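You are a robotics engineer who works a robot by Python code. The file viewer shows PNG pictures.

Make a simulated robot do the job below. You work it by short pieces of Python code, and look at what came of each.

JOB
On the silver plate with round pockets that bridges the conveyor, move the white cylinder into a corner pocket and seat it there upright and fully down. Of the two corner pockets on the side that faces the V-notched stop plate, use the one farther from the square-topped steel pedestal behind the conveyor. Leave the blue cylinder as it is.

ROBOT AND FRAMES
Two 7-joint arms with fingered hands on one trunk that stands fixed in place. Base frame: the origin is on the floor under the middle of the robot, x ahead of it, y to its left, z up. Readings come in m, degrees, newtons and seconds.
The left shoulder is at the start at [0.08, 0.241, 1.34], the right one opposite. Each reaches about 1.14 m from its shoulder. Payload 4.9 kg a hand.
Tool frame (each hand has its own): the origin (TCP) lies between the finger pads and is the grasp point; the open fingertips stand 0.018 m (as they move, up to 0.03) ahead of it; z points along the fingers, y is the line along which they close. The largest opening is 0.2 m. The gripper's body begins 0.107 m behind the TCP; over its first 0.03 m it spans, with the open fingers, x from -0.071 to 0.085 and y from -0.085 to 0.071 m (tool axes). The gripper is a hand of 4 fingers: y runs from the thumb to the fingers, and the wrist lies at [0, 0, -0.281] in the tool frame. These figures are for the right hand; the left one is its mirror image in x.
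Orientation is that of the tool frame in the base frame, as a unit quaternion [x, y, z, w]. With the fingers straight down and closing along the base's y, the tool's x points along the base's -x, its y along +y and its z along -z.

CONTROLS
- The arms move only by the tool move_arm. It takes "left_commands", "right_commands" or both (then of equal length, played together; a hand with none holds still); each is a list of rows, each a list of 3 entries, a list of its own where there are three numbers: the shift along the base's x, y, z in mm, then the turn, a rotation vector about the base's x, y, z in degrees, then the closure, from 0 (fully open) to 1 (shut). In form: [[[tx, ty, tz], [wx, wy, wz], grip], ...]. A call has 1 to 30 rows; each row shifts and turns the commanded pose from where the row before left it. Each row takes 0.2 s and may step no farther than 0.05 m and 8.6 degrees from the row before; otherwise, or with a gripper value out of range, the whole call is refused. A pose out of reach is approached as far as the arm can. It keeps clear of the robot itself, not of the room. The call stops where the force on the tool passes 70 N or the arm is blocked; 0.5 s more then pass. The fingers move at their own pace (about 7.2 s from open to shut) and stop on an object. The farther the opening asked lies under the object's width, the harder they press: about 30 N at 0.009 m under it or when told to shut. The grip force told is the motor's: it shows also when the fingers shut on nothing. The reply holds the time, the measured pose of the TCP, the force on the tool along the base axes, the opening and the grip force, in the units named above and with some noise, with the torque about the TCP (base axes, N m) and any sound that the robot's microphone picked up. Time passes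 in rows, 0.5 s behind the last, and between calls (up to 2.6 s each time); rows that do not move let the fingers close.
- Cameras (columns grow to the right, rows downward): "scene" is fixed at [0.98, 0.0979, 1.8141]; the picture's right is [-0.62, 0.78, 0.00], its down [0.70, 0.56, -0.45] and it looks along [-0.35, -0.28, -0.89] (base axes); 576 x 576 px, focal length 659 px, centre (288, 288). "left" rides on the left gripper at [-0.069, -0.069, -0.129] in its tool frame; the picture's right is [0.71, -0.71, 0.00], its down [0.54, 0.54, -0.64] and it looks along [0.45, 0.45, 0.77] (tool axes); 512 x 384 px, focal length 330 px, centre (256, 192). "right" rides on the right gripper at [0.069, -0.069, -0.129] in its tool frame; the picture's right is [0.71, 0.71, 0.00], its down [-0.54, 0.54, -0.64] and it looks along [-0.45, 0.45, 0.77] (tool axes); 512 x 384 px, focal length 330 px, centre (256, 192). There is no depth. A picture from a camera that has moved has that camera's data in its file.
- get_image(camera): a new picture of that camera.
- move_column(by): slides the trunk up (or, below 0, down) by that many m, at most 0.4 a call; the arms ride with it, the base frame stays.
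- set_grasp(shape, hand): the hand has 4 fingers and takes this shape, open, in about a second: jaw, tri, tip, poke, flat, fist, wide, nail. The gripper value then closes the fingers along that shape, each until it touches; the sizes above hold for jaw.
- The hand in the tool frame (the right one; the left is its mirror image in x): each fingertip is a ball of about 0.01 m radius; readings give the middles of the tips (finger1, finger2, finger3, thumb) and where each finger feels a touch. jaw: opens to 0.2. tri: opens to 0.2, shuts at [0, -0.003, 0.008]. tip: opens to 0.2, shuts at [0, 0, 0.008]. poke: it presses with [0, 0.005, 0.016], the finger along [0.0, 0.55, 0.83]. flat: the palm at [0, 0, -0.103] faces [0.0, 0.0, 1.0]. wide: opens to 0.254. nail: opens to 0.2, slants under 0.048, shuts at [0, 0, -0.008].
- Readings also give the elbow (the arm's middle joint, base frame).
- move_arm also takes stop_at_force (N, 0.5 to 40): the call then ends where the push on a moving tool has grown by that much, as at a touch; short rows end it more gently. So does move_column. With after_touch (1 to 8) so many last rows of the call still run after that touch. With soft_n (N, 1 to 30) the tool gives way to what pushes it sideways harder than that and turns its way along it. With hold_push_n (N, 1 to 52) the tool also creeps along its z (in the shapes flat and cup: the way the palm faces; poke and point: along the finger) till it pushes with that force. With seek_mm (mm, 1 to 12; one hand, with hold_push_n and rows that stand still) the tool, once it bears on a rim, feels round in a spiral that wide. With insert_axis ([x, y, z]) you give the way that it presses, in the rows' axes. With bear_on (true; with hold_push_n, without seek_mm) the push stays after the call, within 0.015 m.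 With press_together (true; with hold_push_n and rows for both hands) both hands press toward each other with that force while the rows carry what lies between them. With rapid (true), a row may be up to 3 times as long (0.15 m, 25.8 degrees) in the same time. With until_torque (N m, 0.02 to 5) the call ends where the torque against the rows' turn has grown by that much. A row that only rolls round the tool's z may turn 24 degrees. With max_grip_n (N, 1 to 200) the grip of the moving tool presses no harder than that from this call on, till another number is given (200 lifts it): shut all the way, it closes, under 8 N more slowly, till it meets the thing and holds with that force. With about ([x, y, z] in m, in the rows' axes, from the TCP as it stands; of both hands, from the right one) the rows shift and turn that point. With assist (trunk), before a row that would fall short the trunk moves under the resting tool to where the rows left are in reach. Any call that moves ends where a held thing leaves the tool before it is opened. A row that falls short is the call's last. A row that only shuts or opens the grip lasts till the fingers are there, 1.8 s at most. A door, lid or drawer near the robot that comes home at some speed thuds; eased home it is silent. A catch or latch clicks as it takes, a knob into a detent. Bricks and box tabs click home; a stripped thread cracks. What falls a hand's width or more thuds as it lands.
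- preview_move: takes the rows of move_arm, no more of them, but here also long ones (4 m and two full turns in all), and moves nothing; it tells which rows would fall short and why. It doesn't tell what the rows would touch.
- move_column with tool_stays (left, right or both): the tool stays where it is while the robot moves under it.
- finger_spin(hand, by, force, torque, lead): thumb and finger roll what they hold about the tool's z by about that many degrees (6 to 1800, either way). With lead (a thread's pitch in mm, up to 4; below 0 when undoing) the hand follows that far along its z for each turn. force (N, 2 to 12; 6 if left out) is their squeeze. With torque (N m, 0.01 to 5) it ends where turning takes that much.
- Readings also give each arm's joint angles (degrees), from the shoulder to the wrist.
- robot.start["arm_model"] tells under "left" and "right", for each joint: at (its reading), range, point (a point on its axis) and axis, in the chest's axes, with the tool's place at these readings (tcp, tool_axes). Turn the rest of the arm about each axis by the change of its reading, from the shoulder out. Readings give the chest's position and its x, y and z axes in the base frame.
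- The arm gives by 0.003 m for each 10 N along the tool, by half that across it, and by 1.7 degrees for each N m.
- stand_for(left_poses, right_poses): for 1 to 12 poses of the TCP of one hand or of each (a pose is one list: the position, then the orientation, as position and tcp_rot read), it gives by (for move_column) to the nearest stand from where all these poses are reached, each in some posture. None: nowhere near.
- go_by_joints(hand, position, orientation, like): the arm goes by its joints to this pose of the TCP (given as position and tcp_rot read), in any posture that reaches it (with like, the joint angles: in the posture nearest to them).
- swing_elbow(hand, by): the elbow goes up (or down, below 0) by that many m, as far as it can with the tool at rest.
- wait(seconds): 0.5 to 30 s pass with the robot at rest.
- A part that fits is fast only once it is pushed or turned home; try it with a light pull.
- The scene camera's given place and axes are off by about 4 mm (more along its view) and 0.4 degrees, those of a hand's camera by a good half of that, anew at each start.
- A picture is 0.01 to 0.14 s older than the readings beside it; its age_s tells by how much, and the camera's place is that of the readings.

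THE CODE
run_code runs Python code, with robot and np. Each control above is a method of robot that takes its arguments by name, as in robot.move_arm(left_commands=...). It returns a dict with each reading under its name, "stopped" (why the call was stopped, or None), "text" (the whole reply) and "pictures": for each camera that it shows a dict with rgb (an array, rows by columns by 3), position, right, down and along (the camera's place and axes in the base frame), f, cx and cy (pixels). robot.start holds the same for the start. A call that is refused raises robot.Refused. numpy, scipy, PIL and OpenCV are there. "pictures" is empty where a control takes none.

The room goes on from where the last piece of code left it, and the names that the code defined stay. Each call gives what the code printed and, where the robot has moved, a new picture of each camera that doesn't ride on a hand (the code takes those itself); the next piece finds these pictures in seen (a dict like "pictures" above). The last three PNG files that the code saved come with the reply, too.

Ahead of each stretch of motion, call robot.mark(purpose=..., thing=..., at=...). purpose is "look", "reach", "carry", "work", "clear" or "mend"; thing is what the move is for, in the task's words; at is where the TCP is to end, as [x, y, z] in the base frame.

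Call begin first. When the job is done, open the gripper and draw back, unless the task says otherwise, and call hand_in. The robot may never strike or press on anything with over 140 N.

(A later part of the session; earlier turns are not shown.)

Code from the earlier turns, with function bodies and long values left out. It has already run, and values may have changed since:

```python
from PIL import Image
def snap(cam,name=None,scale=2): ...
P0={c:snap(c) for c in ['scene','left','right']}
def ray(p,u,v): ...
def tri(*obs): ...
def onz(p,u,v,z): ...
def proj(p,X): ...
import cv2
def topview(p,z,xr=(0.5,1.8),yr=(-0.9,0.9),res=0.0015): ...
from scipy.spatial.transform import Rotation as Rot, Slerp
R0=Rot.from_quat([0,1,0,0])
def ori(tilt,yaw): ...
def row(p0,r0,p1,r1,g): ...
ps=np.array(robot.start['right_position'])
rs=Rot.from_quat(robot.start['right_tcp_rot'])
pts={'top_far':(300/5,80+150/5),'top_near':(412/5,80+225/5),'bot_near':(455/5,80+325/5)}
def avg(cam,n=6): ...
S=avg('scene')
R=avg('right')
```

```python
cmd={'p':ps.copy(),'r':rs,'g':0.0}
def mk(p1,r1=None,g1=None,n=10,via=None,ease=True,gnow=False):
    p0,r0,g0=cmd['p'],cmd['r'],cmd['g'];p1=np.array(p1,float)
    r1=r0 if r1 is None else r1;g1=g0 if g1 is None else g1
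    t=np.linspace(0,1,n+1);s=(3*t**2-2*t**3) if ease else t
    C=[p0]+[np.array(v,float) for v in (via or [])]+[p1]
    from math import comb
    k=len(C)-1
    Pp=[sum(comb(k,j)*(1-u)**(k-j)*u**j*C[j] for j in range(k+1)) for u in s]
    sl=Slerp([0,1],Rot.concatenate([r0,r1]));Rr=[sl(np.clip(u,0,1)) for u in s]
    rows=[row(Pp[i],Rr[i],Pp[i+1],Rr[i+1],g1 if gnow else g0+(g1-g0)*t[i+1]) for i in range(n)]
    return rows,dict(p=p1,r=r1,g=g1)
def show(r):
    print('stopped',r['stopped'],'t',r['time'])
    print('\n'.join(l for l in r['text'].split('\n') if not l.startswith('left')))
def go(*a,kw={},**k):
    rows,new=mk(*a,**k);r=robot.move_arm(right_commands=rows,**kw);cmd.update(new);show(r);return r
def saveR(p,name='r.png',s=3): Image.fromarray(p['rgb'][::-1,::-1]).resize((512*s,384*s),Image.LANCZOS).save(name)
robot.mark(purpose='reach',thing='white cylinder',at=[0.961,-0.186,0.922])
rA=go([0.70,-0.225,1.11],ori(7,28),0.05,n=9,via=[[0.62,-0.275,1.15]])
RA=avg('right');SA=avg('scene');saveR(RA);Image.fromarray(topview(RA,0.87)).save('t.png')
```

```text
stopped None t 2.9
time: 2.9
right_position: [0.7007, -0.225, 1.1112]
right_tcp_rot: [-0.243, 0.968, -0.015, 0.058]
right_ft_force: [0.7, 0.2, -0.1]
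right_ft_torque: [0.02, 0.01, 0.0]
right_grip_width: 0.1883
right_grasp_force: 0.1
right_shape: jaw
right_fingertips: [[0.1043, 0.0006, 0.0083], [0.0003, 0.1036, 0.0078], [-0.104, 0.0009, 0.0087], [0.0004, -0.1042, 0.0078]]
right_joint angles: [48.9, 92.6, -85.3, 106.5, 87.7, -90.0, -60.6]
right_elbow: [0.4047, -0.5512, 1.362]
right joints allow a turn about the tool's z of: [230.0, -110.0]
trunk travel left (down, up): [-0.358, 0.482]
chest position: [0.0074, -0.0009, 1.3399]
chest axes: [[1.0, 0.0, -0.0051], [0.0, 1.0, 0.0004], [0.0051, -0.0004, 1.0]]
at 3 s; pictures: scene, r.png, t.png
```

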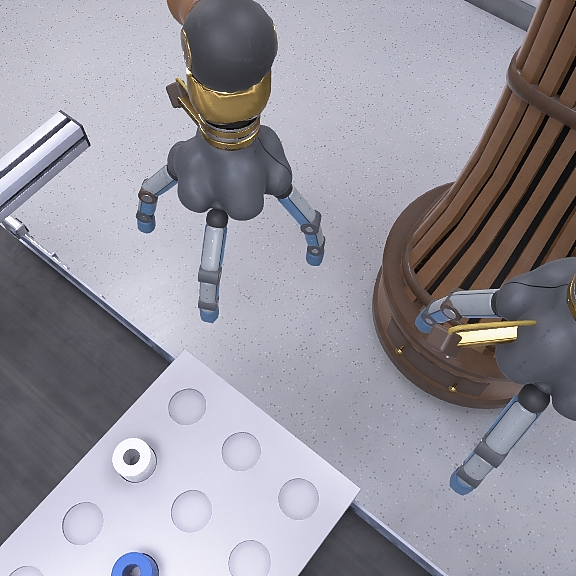

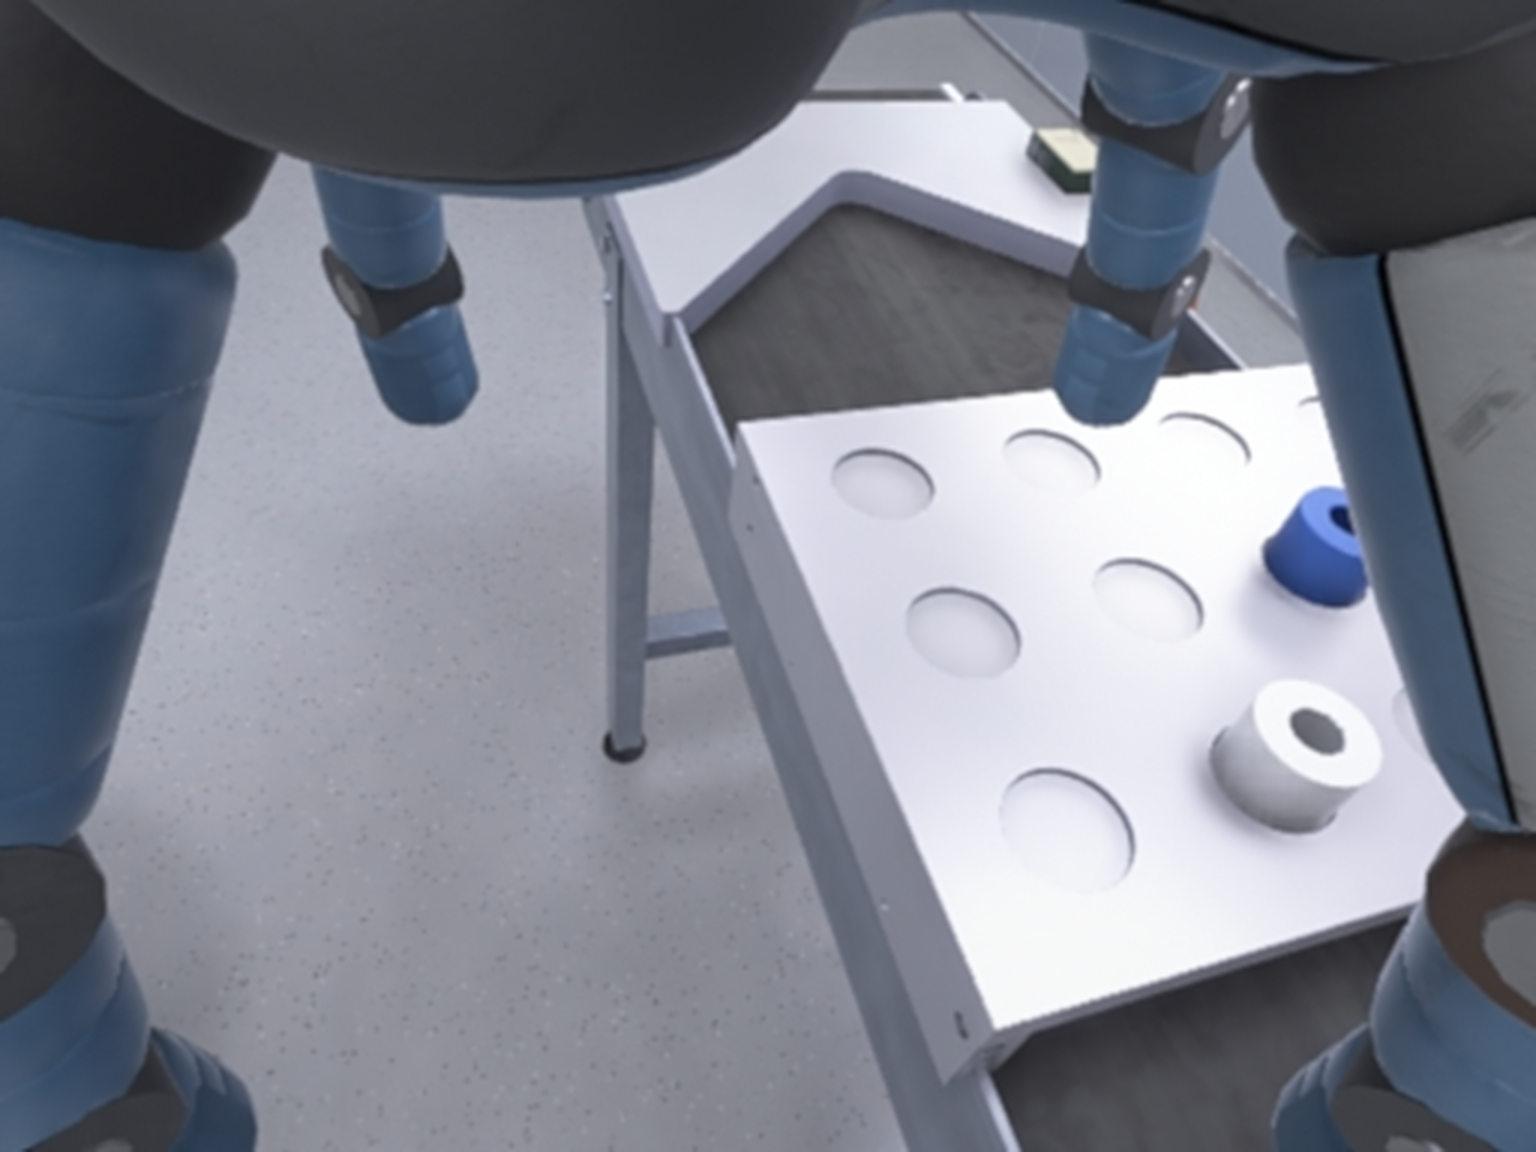

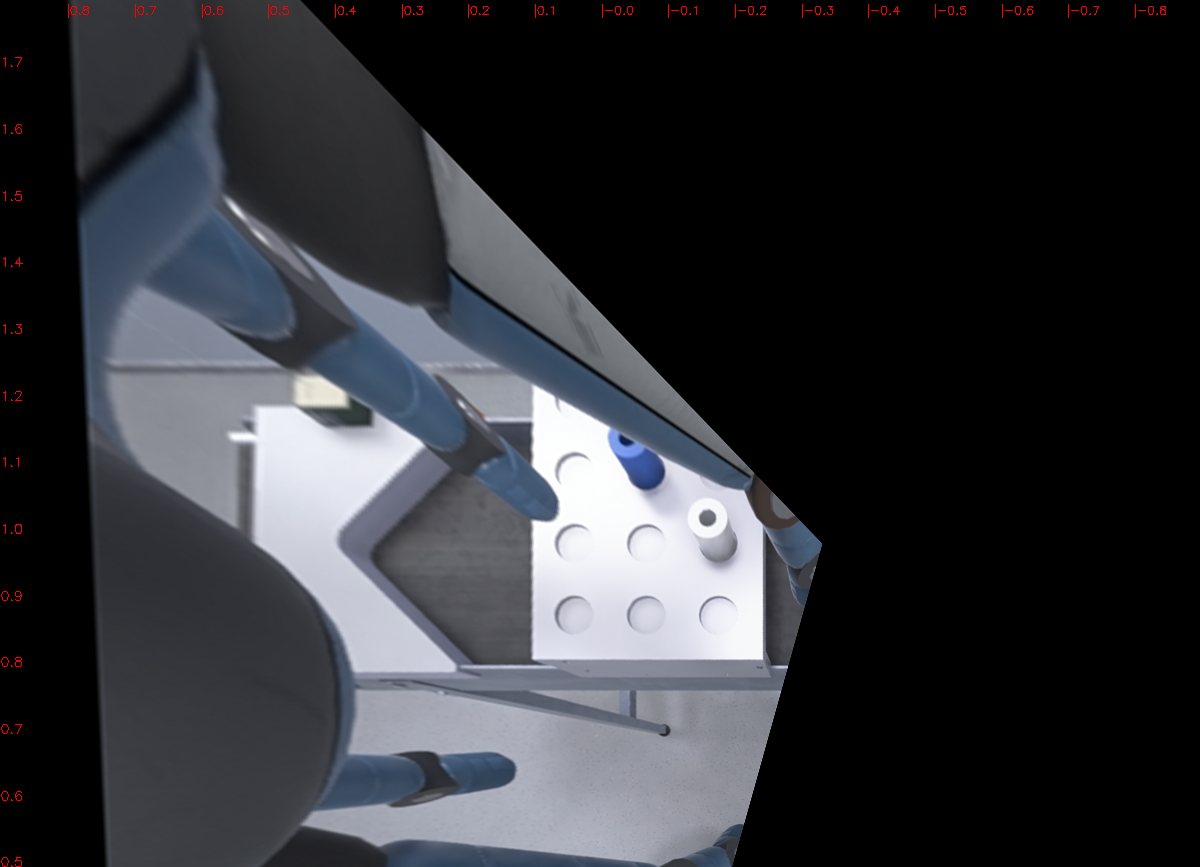

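```python
from scipy.optimize import least_squares
from scipy.ndimage import map_coordinates, gaussian_filter1d
def patch(p,c,z,h=0.04,res=0.0002,stretch=True):
    xs=c[0]+np.arange(h,-h,-res)-res/2;ys=c[1]+np.arange(h,-h,-res)-res/2
    X,Y=np.meshgrid(xs,ys,indexing='ij');uv=proj(p,np.stack([X,Y,np.full_like(X,z)],-1))-0.5
    im=cv2.remap(p['f32'],uv[...,0].astype('f4'),uv[...,1].astype('f4'),cv2.INTER_CUBIC)
    if stretch:
        lo,hi=np.percentile(im,[0.5,99.9]);im=(im-lo)/(hi-lo)*255
    return np.clip(im,0,255).astype('u1')
def circ(im,c,cc,r,h=0.04,res=0.0002,col=(255,0,0)):
    for a in np.arange(0,360,10):
        x=cc[0]+r*np.cos(np.radians(a));y=cc[1]+r*np.sin(np.radians(a))
        cv2.circle(im,(int((c[1]+h-y)/res),int((c[0]+h-x)/res)),1,col,-1)
    return im
G={(i,j):np.array([0.860+0.1005*i,-0.186+0.1005*j]) for i in range(4) for j in range(3)}
ids=[(0,0),(0,1),(0,2),(1,1)]
rowsim=[]
for p in [S,R,RA]:
    rowsim.append(np.hstack([circ(patch(p,G[k],0.894),G[k],G[k],0.0265) for k in ids]))
Image.fromarray(np.vstack(rowsim)).save('p.png')
f=lambda u,v:(512-u/3,384-v/3)
print('white',tri((R,*f(1010,350)),(RA,*f(1317,731))))
print('c1',tri((R,*f(912,583)),(RA,*f(996,1031))))
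print('c2',tri((R,*f(555,330)),(RA,*f(738,423))))
```

```text
white (array([ 0.9622, -0.1878,  0.9318]), [np.float64(0.000509306877611257), np.float64(0.0005093068776111007)])
c1 (array([ 0.7985, -0.2503,  0.9002]), [np.float64(1.4893954915760306e-06), np.float64(1.4893954914695973e-06)])
c2 (array([0.7966, 0.0607, 0.9051]), [np.float64(0.0006070515332107624), np.float64(0.0006070515332109803)])
at 3 s; pictures: p.png
```

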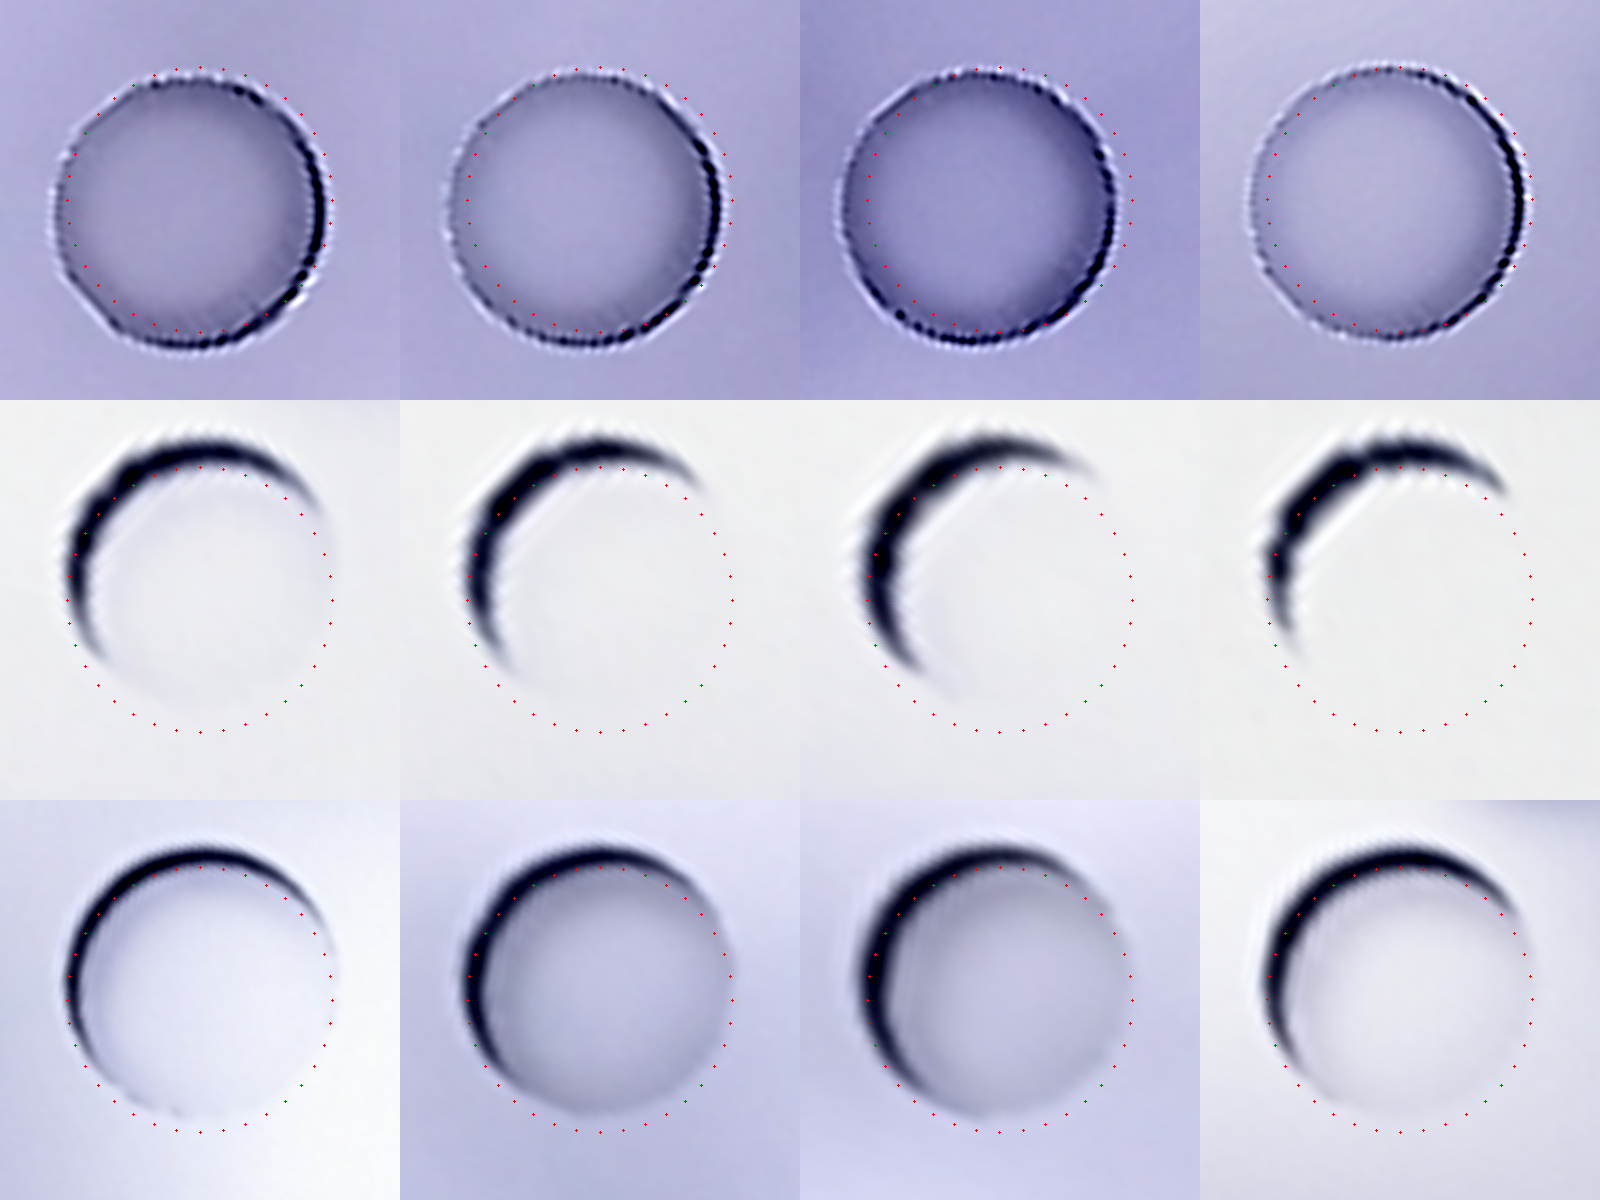

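```python
RG=ori(8,45)
rB=go([0.957,-0.187,0.975],RG,0.53,n=17,via=[[0.83,-0.175,1.03],[0.935,-0.18,1.02]],gnow=True)
RB=avg('right');SB=avg('scene');saveR(RB)
```

```text
stopped None t 7.4
time: 7.4
right_position: [0.9564, -0.186, 0.9767]
right_tcp_rot: [-0.381, 0.922, -0.029, 0.062]
right_ft_force: [-0.2, -0.3, 0.1]
right_ft_torque: [0.02, 0.01, -0.01]
right_grip_width: 0.0938
right_grasp_force: 0.2
right_shape: jaw
right_fingertips: [[0.0563, 0.0, 0.0083], [-0.0003, 0.0563, 0.0079], [-0.0561, -0.0002, 0.0076], [-0.0002, -0.0572, 0.0077]]
right_joint angles: [15.3, 83.1, -88.0, 39.7, 80.2, -78.7, -109.9]
right_elbow: [0.5191, -0.3167, 1.2967]
right joints allow a turn about the tool's z of: [280.0, -60.0]
trunk travel left (down, up): [-0.358, 0.482]
chest position: [0.0078, 0.0006, 1.3475]
chest axes: [[1.0, 0.0, -0.006], [0.0, 1.0, -0.0003], [0.006, 0.0003, 1.0]]
at 7 s; pictures: scene, r.png
```

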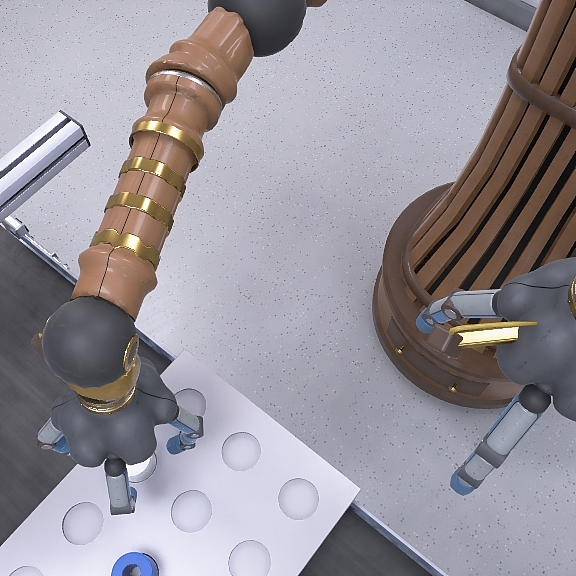

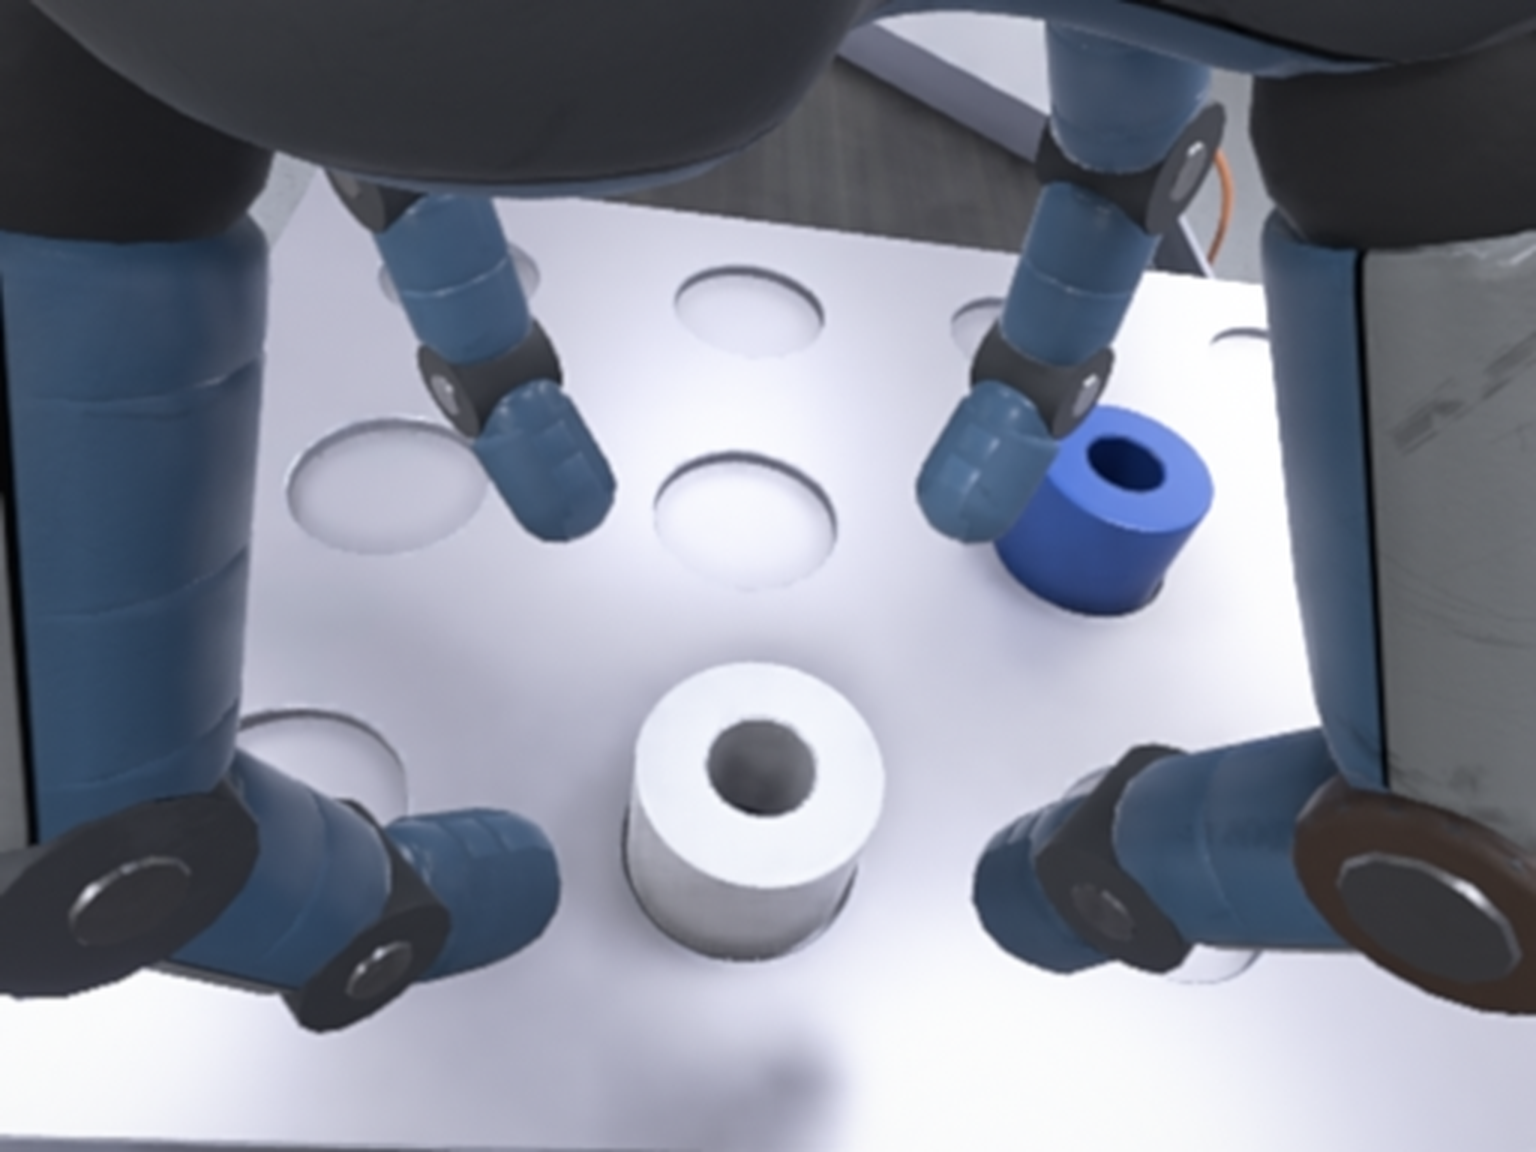

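```python
def edgepts(p,c,z,r0,w=0.004,sign=1,angs=None,minamp=0.0):
    g=p['f32'].mean(2);out=[]
    rr=np.arange(r0-w,r0+w,0.0001)
    for a in (np.arange(0,360,6) if angs is None else angs):
        d=np.array([np.cos(np.radians(a)),np.sin(np.radians(a)),0])
        X=np.array([c[0],c[1],z])+rr[:,None]*d;uv=proj(p,X)
        v=map_coordinates(g,[uv[:,1]-0.5,uv[:,0]-0.5],order=3,mode='nearest')
        dv=gaussian_filter1d(v,2,order=1);dv=np.abs(dv) if sign==0 else sign*dv
        k=np.argmax(dv)
        if 2<k<len(rr)-3 and dv[k]>minamp: out.append([*X[k,:2],*uv[k],dv[k],a])
    return np.array(out)
def fitc(E,c,r):
    s=least_squares(lambda q:(np.hypot(E[:,0]-q[0],E[:,1]-q[1])-q[2])*1000,[c[0],c[1],r],loss='cauchy',f_scale=0.3,x_scale=0.001)
    return s.x,s.fun
def findc(p,c,z,r,sign=1,angs=None,w=0.005):
    for w_ in [w,0.002]:
        E=edgepts(p,c,z,r,w_,sign,angs);q,res=fitc(E,c,r);c,r=q[:2],q[2]
    return q,E[np.abs(res)<0.7],np.median(np.abs(res))
obs=[]
for nm,p,ks,off in [('S',S,[(0,0),(0,1),(0,2),(1,1),(2,0)],[-0.001,0.003]),('RA',RA,[(0,0),(0,1),(0,2),(1,1),(1,2)],[0.001,-0.002]),('RB',RB,[(0,1),(1,1),(1,2)],[0.001,-0.002])]:
    for k in ks:
        q,E,m=findc(p,G[k]+off,0.897,0.0267);print(nm,k,q,len(E),round(m,2));obs.append((nm,k,proj(p,[q[0],q[1],0.897])))
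for nm,p,uv in [('S',S,(40+458/5,360+485/5)),('R',R,f(1010,350)),('RA',RA,f(1317,731)),('RB',RB,f(762,767))]:
    c=onz(p,*uv,0.933);q,E,m=findc(p,c,0.933,0.0105,w=0.003);print(nm,'hole',q,len(E),round(m,2));obs.append((nm,'w',proj(p,[q[0],q[1],0.933])))
print('top',findc(RB,q[:2],0.933,0.025,sign=-1)[0])
obs+= [('R','c1',f(912,583)),('RA','c1',f(996,1031)),('R','c2',f(555,330)),('RA','c2',f(738,423)),('S','c1',(185,350)),('S','c2',(360,488.5))]
def adj(p,e):
    M=np.stack([p['right'],p['down'],p['along']],1);M2=M@Rot.from_rotvec(e[3:6],degrees=True).as_matrix()
    q=dict(p);q['position']=p['position']+M@e[:3]/1000;q['right'],q['down'],q['along']=M2.T;return q
V={'S':S,'R':R,'RA':RA,'RB':RB}
def pt(x,k):
    if k=='w': return np.array([x[5],x[6],x[7]])
    if k=='c1': return np.array([x[8],x[9],x[2]])
    if k=='c2': return np.array([x[10],x[11],x[2]])
    c,s=np.cos(x[3]),np.sin(x[3]);return np.array([x[0]+x[4]*(c*k[0]-s*k[1]),x[1]+x[4]*(s*k[0]+c*k[1]),x[2]])
def bundle():
    names=[n for n in V if n!='S']
    def res(x):
        C={'S':adj(S,x[12:18])}
        for i,n in enumerate(names): C[n]=adj(V[n],x[18:24]+x[24+6*i:30+6*i])
        r=[(proj(C[n],pt(x,k))-uv)/(0.7 if k in('c1','c2') else 0.25) for n,k,uv in obs]
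        r+=[x[12:15]/np.array([3,3,6]),x[15:18]/0.3,x[18:21]/np.array([1.7,1.7,3]),x[21:24]/0.18,x[24:]/np.tile([.3,.3,.3,.05,.05,.05],len(names)),(pt(x,'w')-pt(x,(1,0)))[:2]/0.001]
        return np.concatenate(r)
    x0=np.r_[0.861,-0.187,0.897,0,0.1,0.961,-0.187,0.933,0.8,-0.25,0.8,0.07,np.zeros(12+6*len(names))]
    s=least_squares(res,x0,x_scale='jac');sd=np.sqrt(np.diag(np.linalg.inv(s.jac.T@s.jac)))
    print('cost',s.cost,len(s.fun));print(s.x[:12]);print(sd[:12]);print(s.x[12:24]);return s.x
X=bundle()
```

```text
S (0, 0) [ 0.8577 -0.183   0.0271] 59 0.23
S (0, 1) [ 0.8582 -0.0817  0.0272] 60 0.12
S (0, 2) [0.8587 0.0196 0.0273] 60 0.11
S (1, 1) [ 0.9598 -0.0823  0.0273] 60 0.1
S (2, 0) [ 1.0605 -0.184   0.0272] 60 0.18
RA (0, 0) [ 0.8612 -0.1878  0.027 ] 53 0.19
RA (0, 1) [ 0.8618 -0.0875  0.0266] 60 0.24
RA (0, 2) [0.8617 0.0127 0.0268] 57 0.2
RA (1, 1) [ 0.9612 -0.0877  0.0268] 54 0.25
RA (1, 2) [0.9612 0.0121 0.0271] 46 0.28
RB (0, 1) [ 0.8611 -0.0884  0.0264] 53 0.11
RB (1, 1) [ 0.9609 -0.0888  0.0268] 56 0.18
RB (1, 2) [0.961  0.0109 0.0265] 55 0.2
S hole [ 0.9592 -0.1835  0.0109] 59 0.11
R hole [ 0.9609 -0.1889  0.0098] 56 0.15
RA hole [ 0.9606 -0.1882  0.0105] 60 0.19
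RB hole [ 0.9611 -0.1888  0.0107] 60 0.09
top [ 0.9609 -0.1887  0.0246]
cost 8.35427739132687 78
[ 0.8611 -0.1901  0.8986 -0.0012  0.1002  0.9615 -0.1902  0.934   0.7999
 -0.2517  0.7998  0.0668]
[0.0013 0.0014 0.0023 0.0023 0.0003 0.0013 0.0015 0.0023 0.0014 0.0016
 0.0013 0.0016]
[-2.9816  0.8791  9.6884  0.1064 -0.39   -0.0666 -0.0509 -0.1374 -3.3012
  0.0346 -0.0897 -0.0544]
at 7 s; pictures: none, as the robot has not moved
```

```python
r=robot.get_image(camera='right');print(r.keys());print(r['text'])
def tcp_from(p):
    M=np.stack([p['right'],p['down'],p['along']],1)
    s,c=np.sin(np.radians(40)),np.cos(np.radians(40));h=np.sqrt(.5)
    Mt=np.array([[h,h,0],[-c*h,c*h,-s],[-s*h,s*h,c]]).T
    Rt=Rot.from_matrix(M@Mt.T);return p['position']-Rt.apply([0.069,-0.069,-0.129]),Rt
for p in [R,RA,RB,r['pictures']['right']]:
    a,b=tcp_from(p);print(a,(b*RG.inv()).as_rotvec(degrees=True))
```

```text
dict_keys(['stopped', 'text', 'taken', 'pictures'])
taken
[ 0.5729 -0.3665  1.1816] [  3.1565   7.6252 -44.9824]
[ 0.7004 -0.2271  1.1116] [  2.1996   1.1767 -16.7135]
[ 0.9563 -0.1872  0.9767] [-0.3976  0.1822 -0.0787]
[ 0.9563 -0.1872  0.9767] [-0.3976  0.1822 -0.0787]
at 7 s; pictures: none, as the robot has not moved
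```

```python
rC=go([0.9608,-0.190,0.927],RG,0.66,n=7)
RC=avg('right');saveR(RC)
def tips(r): 
    return np.array(r['right_position'])+Rot.from_quat(r['right_tcp_rot']).apply(np.array(r['right_fingertips']))
print(tips(rC),tips(rC).mean(0))
q,E,m=findc(RC,[0.961,-0.189],0.933,0.0105,w=0.004);print(q,m)
V['RC']=RC;obs.append(('RC','w',proj(RC,[q[0],q[1],0.933])))
```

```text
stopped None t 9.3
time: 9.3
right_position: [0.9594, -0.1909, 0.9272]
right_tcp_rot: [-0.381, 0.922, -0.029, 0.062]
right_ft_force: [0.4, -0.1, -0.5]
right_ft_torque: [0.02, 0.0, -0.01]
right_grip_width: 0.0671
right_grasp_force: 0.0
right_shape: jaw
right_fingertips: [[0.0433, -0.0004, 0.0075], [0.0001, 0.0435, 0.0089], [-0.0431, 0.0002, 0.007], [0.0008, -0.0429, 0.0078]]
right_joint angles: [12.6, 79.7, -87.3, 33.4, 78.7, -75.4, -113.3]
right_elbow: [0.5185, -0.2964, 1.2691]
right joints allow a turn about the tool's z of: [290.0, -50.0]
trunk travel left (down, up): [-0.364, 0.476]
chest position: [0.0078, 0.0007, 1.3475]
chest axes: [[1.0, 0.0, -0.006], [0.0, 1.0, -0.0004], [0.006, 0.0004, 1.0]]
[[ 0.9303 -0.2218  0.9158]
 [ 0.9301 -0.1602  0.914 ]
 [ 0.9905 -0.1604  0.9242]
 [ 0.9899 -0.2219  0.9237]] [ 0.9602 -0.1911  0.9194]
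[ 0.9622 -0.1884  0.0107] 0.08701502290659868
at 9 s; pictures: scene, r.png
```

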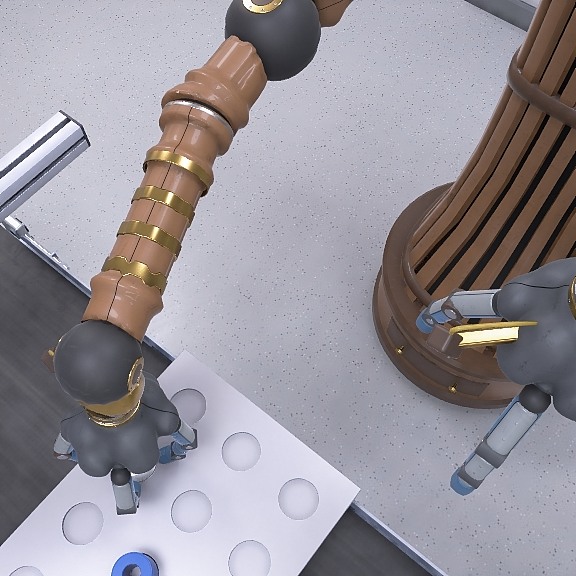

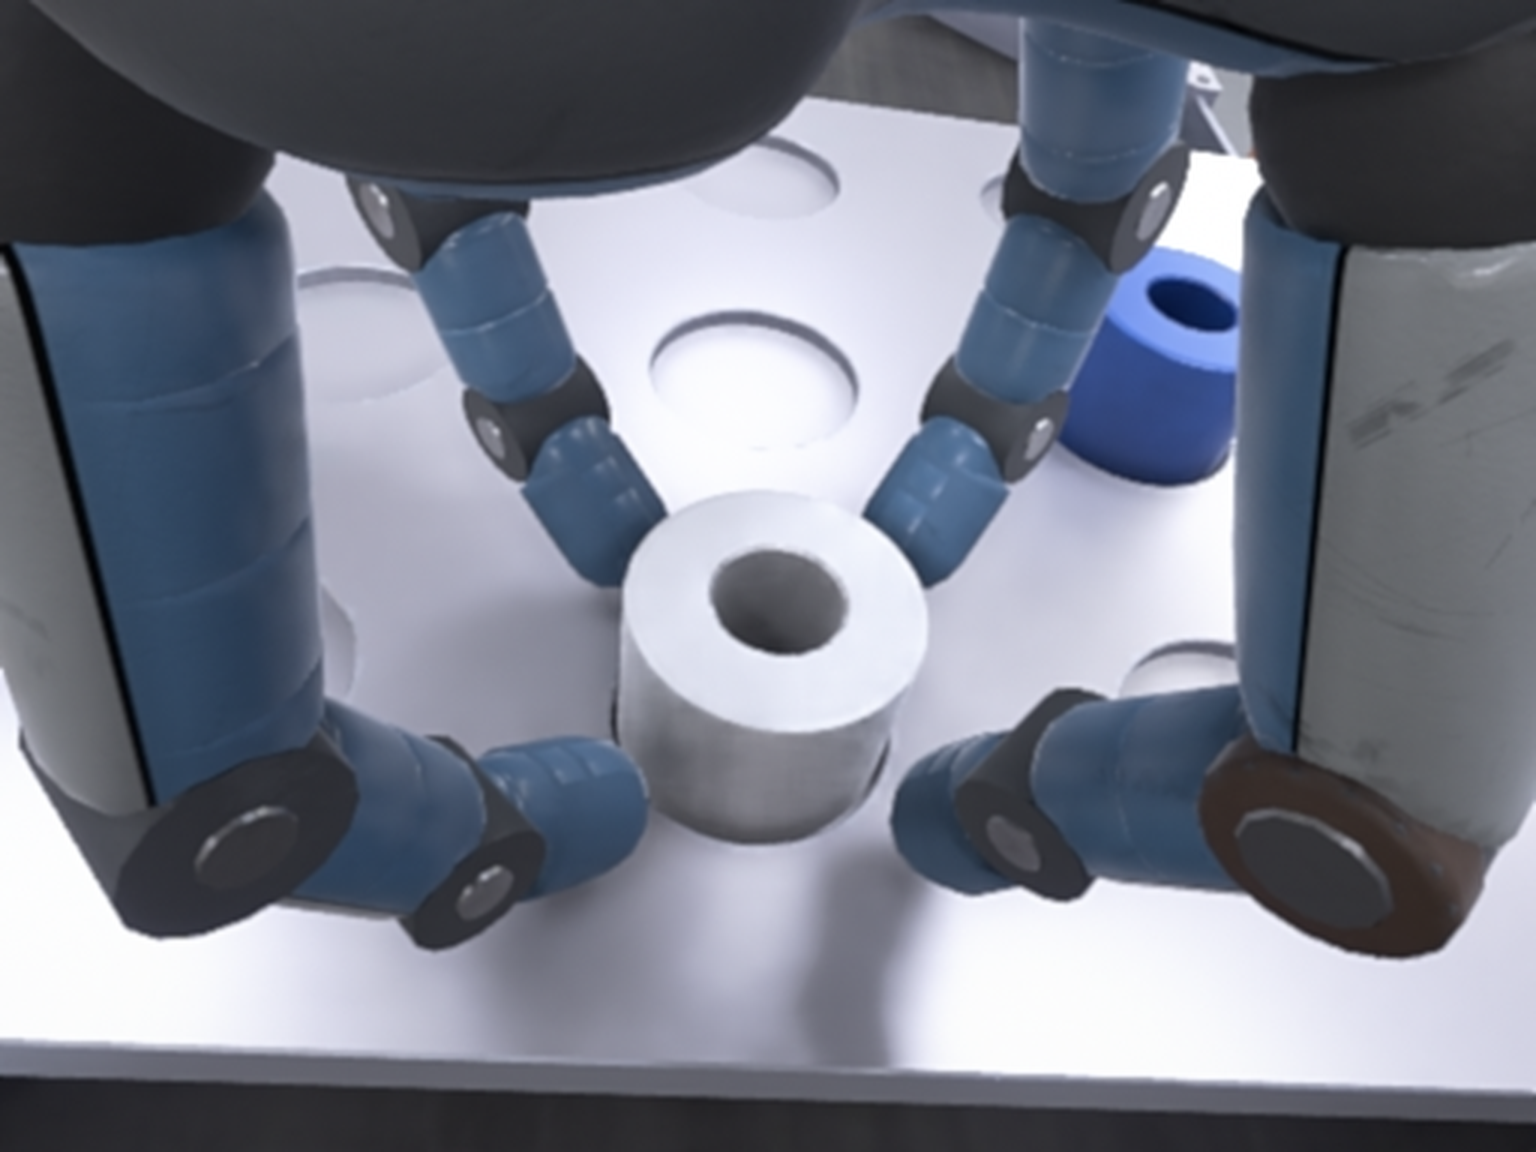

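```python
rD=go([0.9616,-0.1895,0.927],RG,1.0,n=5,gnow=True,kw=dict(max_grip_n=14))
RD=avg('right');saveR(RD)
print(tips(rD),tips(rD).mean(0))
q,E,m=findc(RD,[0.961,-0.189],0.933,0.0105,w=0.004);print(q,m)
```

```text
stopped None t 11.8
time: 11.8
right_position: [0.9597, -0.1904, 0.9272]
right_tcp_rot: [-0.381, 0.922, -0.029, 0.062]
right_ft_force: [-0.2, 0.4, 0.6]
right_ft_torque: [0.0, -0.01, -0.01]
right_grip_width: 0.0456
right_grasp_force: 14.4
right_shape: jaw
right_fingertips: [[0.0299, 0.0, 0.0068], [0.0005, 0.0333, 0.0079], [-0.0339, -0.0005, 0.0064], [0.0009, -0.0312, 0.0086]]
right_touch: [[0.0228, 0.0002, 0.0078], [-0.0001, 0.0263, 0.0088], [-0.0267, 0.0004, 0.0074], [-0.0007, -0.0243, 0.0061]]
right_joint angles: [12.5, 79.7, -87.3, 33.2, 78.7, -75.4, -113.3]
right_elbow: [0.5194, -0.2951, 1.269]
right joints allow a turn about the tool's z of: [290.0, -50.0]
trunk travel left (down, up): [-0.364, 0.476]
chest position: [0.0079, 0.0006, 1.3475]
chest axes: [[1.0, 0.0, -0.0061], [0.0, 1.0, -0.0004], [0.0061, 0.0004, 1.0]]
[[ 0.9396 -0.2116  0.9177]
 [ 0.9371 -0.1672  0.916 ]
 [ 0.9847 -0.1669  0.924 ]
 [ 0.9821 -0.2132  0.9217]] [ 0.9609 -0.1897  0.9199]
[ 0.963  -0.1872  0.0107] 0.09442471121970213
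at 12 s; pictures: scene, r.png
```

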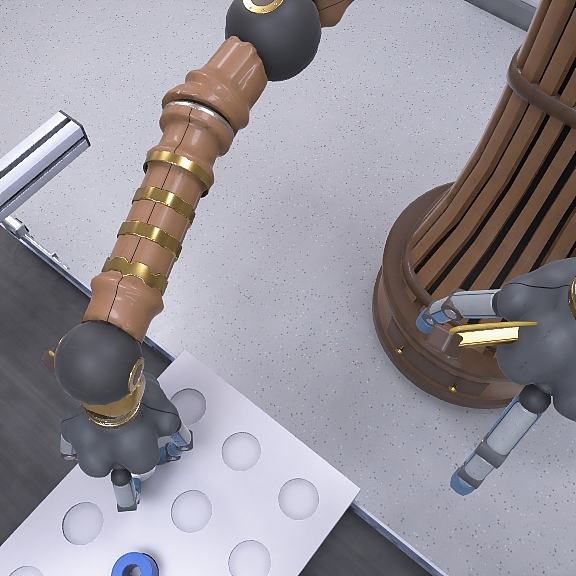

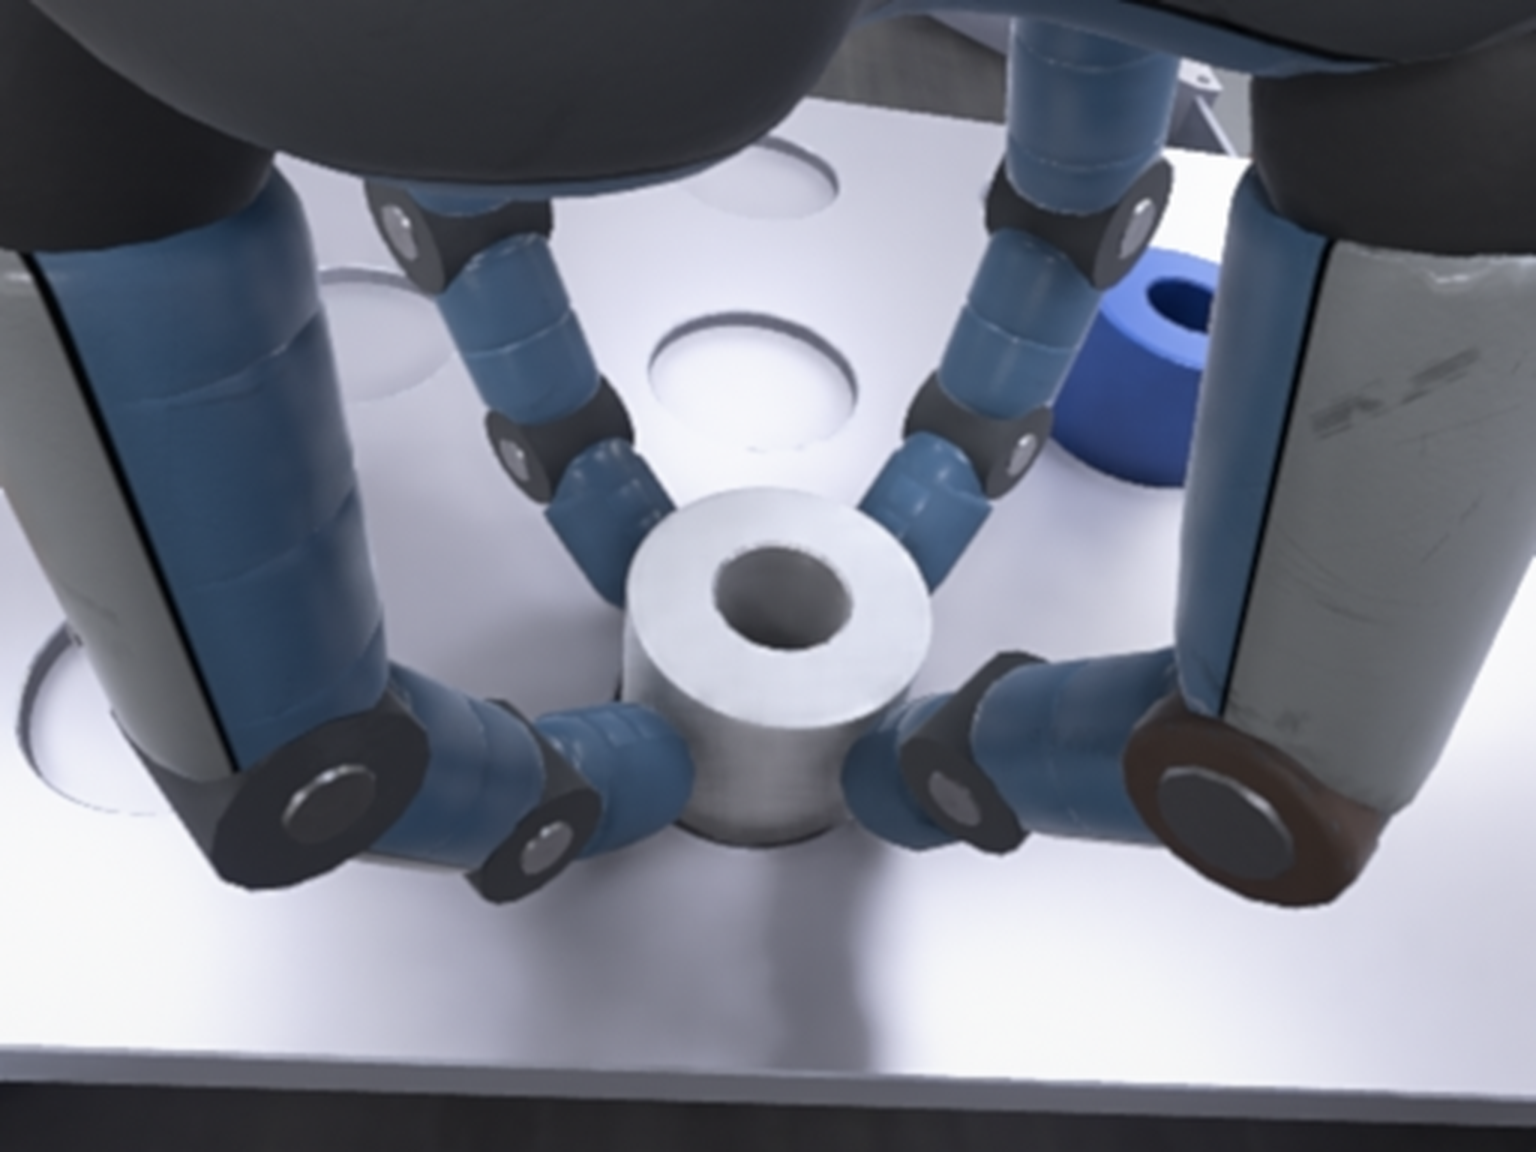

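```python
robot.mark(purpose='carry',thing='white cylinder to the corner pocket',at=[0.861,0.010,0.927])
p0=cmd['p'].copy();p1=np.array([0.8606,0.0102,0.939])
rows1,new=mk(p0+[0,0,0.012],n=2,ease=False);rows1[0][0][2]=4.0;rows1[1][0][2]=8.0
old=dict(cmd);cmd.update(new)
rows2,new=mk(p1,n=12,via=[p0+[0,0,0.05],p1+[0,0,0.03]],ease=False)
print(np.array([r[0] for r in rows1+rows2]))
pv=robot.preview_move(right_commands=rows1+rows2)['text'];print(pv)
if 'every row' in pv:
    rE=robot.move_arm(right_commands=rows1+rows2);cmd.update(new);show(rE)
    RE=avg('right');SE=avg('scene');saveR(RE)
else: cmd.update(old)
```

```text
[[  0.       0.       4.    ]
 [  0.       0.       8.    ]
 [ -1.9873   3.9293   8.5556]
 [ -5.4942  10.8633   6.7222]
 [ -8.2998  16.4105   4.9722]
 [-10.4039  20.5709   3.3056]
 [-11.8067  23.3446   1.7222]
 [-12.5081  24.7314   0.2222]
 [-12.5081  24.7314  -1.1944]
 [-11.8067  23.3446  -2.5278]
 [-10.4039  20.5709  -3.7778]
 [ -8.2998  16.4105  -4.9444]
 [ -5.4942  10.8633  -6.0278]
 [ -1.9873   3.9293  -7.0278]]
every row is in reach
right fingertips at the last pose, as now bent (base frame): [[0.84, -0.011, 0.931], [0.838, 0.034, 0.929], [0.885, 0.034, 0.937], [0.883, -0.012, 0.936]]
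stopped None t 15.6
time: 15.6
right_position: [0.8608, 0.01, 0.9412]
right_tcp_rot: [-0.38, 0.922, -0.026, 0.061]
right_ft_force: [0.4, -0.3, -0.9]
right_ft_torque: [0.02, 0.01, 0.01]
right_grip_width: 0.0452
right_grasp_force: 13.6
right_shape: jaw
right_fingertips: [[0.0302, 0.0003, 0.0076], [0.0006, 0.0327, 0.008], [-0.0341, 0.0009, 0.0069], [0.0009, -0.0312, 0.0086]]
right_touch: [[0.0223, -0.0001, 0.0079], [0.0003, 0.0265, 0.0092], [-0.0273, 0.0013, 0.0069], [0.0003, -0.0237, 0.0078]]
right_joint angles: [10.3, 80.0, -90.4, 59.8, 75.4, -79.7, -84.0]
right_elbow: [0.5167, -0.2794, 1.2678]
right joints allow a turn about the tool's z of: [260.0, -80.0]
trunk travel left (down, up): [-0.364, 0.476]
chest position: [0.0083, 0.0006, 1.3477]
chest axes: [[1.0, 0.0, -0.006], [0.0, 1.0, -0.0009], [0.006, 0.0009, 1.0]]
at 16 s; pictures: scene, r.png
```

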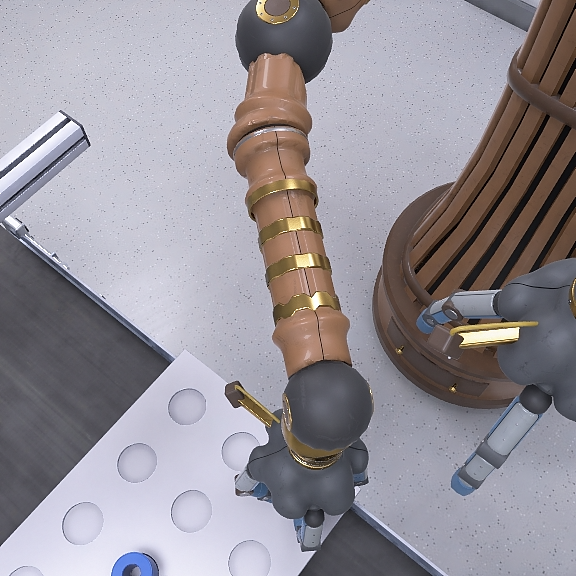

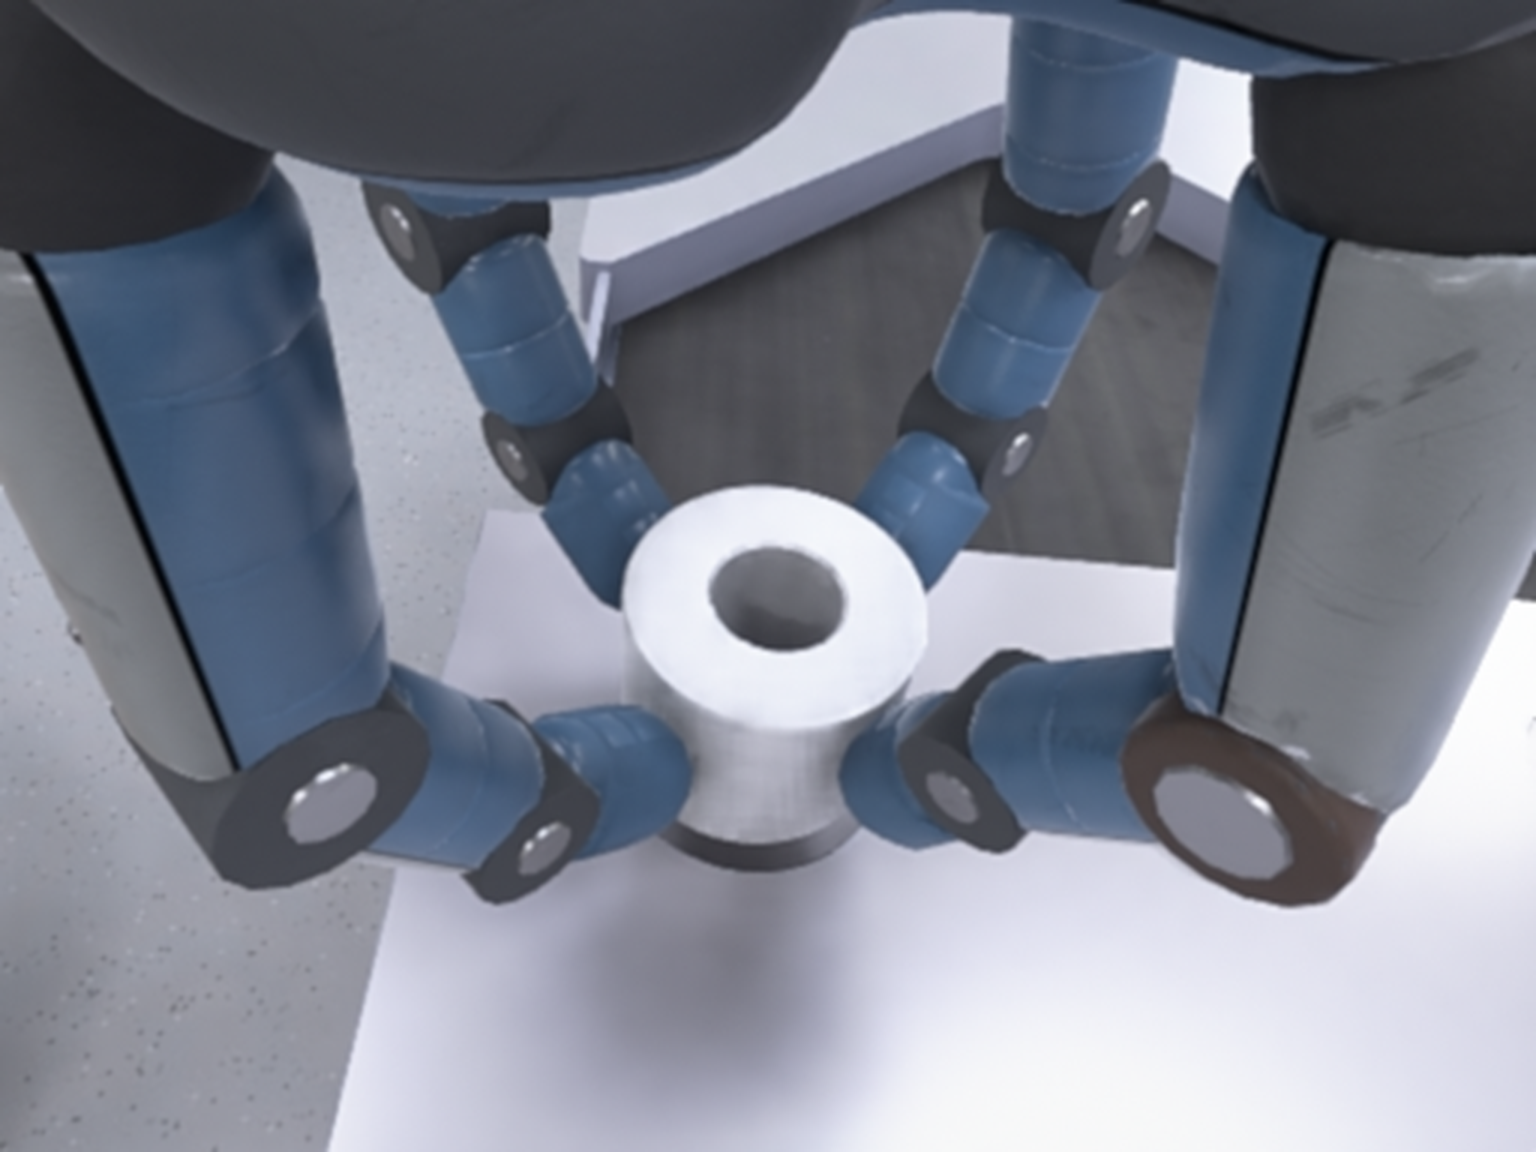

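```python
def arc(p,c,z,r,sign,angs,w=0.003):
    for w_ in [w,0.0015]:
        E=edgepts(p,c,z,r,w_,sign,angs)
        s=least_squares(lambda q:(np.hypot(E[:,0]-q[0],E[:,1]-q[1])-r)*1000,c,loss='cauchy',f_scale=0.3,x_scale=0.001);c=s.x
    return c,len(E),np.median(np.abs(s.fun))
tD,RDr=tcp_from(RD);tE,REr=tcp_from(RE);dz=tE[2]-tD[2];print(tD,tE,dz,(REr*RDr.inv()).as_rotvec(degrees=True))
an=np.arange(228,313,3)
print('D pocket',arc(RD,[0.962,-0.189],0.897,0.0267,1,np.arange(240,301,3),0.002))
print('E pocket',arc(RE,[0.861,0.011],0.897,0.0267,1,an))
print('E bottom',arc(RE,[0.862,0.011],0.894+dz,0.0248,-1,np.arange(235,306,3)))
print('E top',findc(RE,[0.862,0.011],0.933+dz,0.0107,w=0.004)[0],findc(RE,[0.862,0.011],0.933+dz,0.0248,sign=-1,w=0.004)[0])
Image.fromarray(np.hstack([patch(RD,[0.961,-0.189],0.897,res=0.0001),patch(RE,[0.861,0.011],0.897,res=0.0001)])).save('p.png')
```

```text
[ 0.9613 -0.1901  0.9287] [0.8616 0.0095 0.9406] 0.011906643060440647 [ 0.296   0.3113 -0.0542]
D pocket (array([ 0.9624, -0.1875]), 21, np.float64(0.017942405758232527))
E pocket (array([0.8643, 0.013 ]), 29, np.float64(0.05987796873025211))
E bottom (array([0.8629, 0.0126]), 24, np.float64(0.020306202893517408))
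E top [0.8627 0.0122 0.0108] [0.8628 0.0125 0.0248]
at 16 s; pictures: p.png
```

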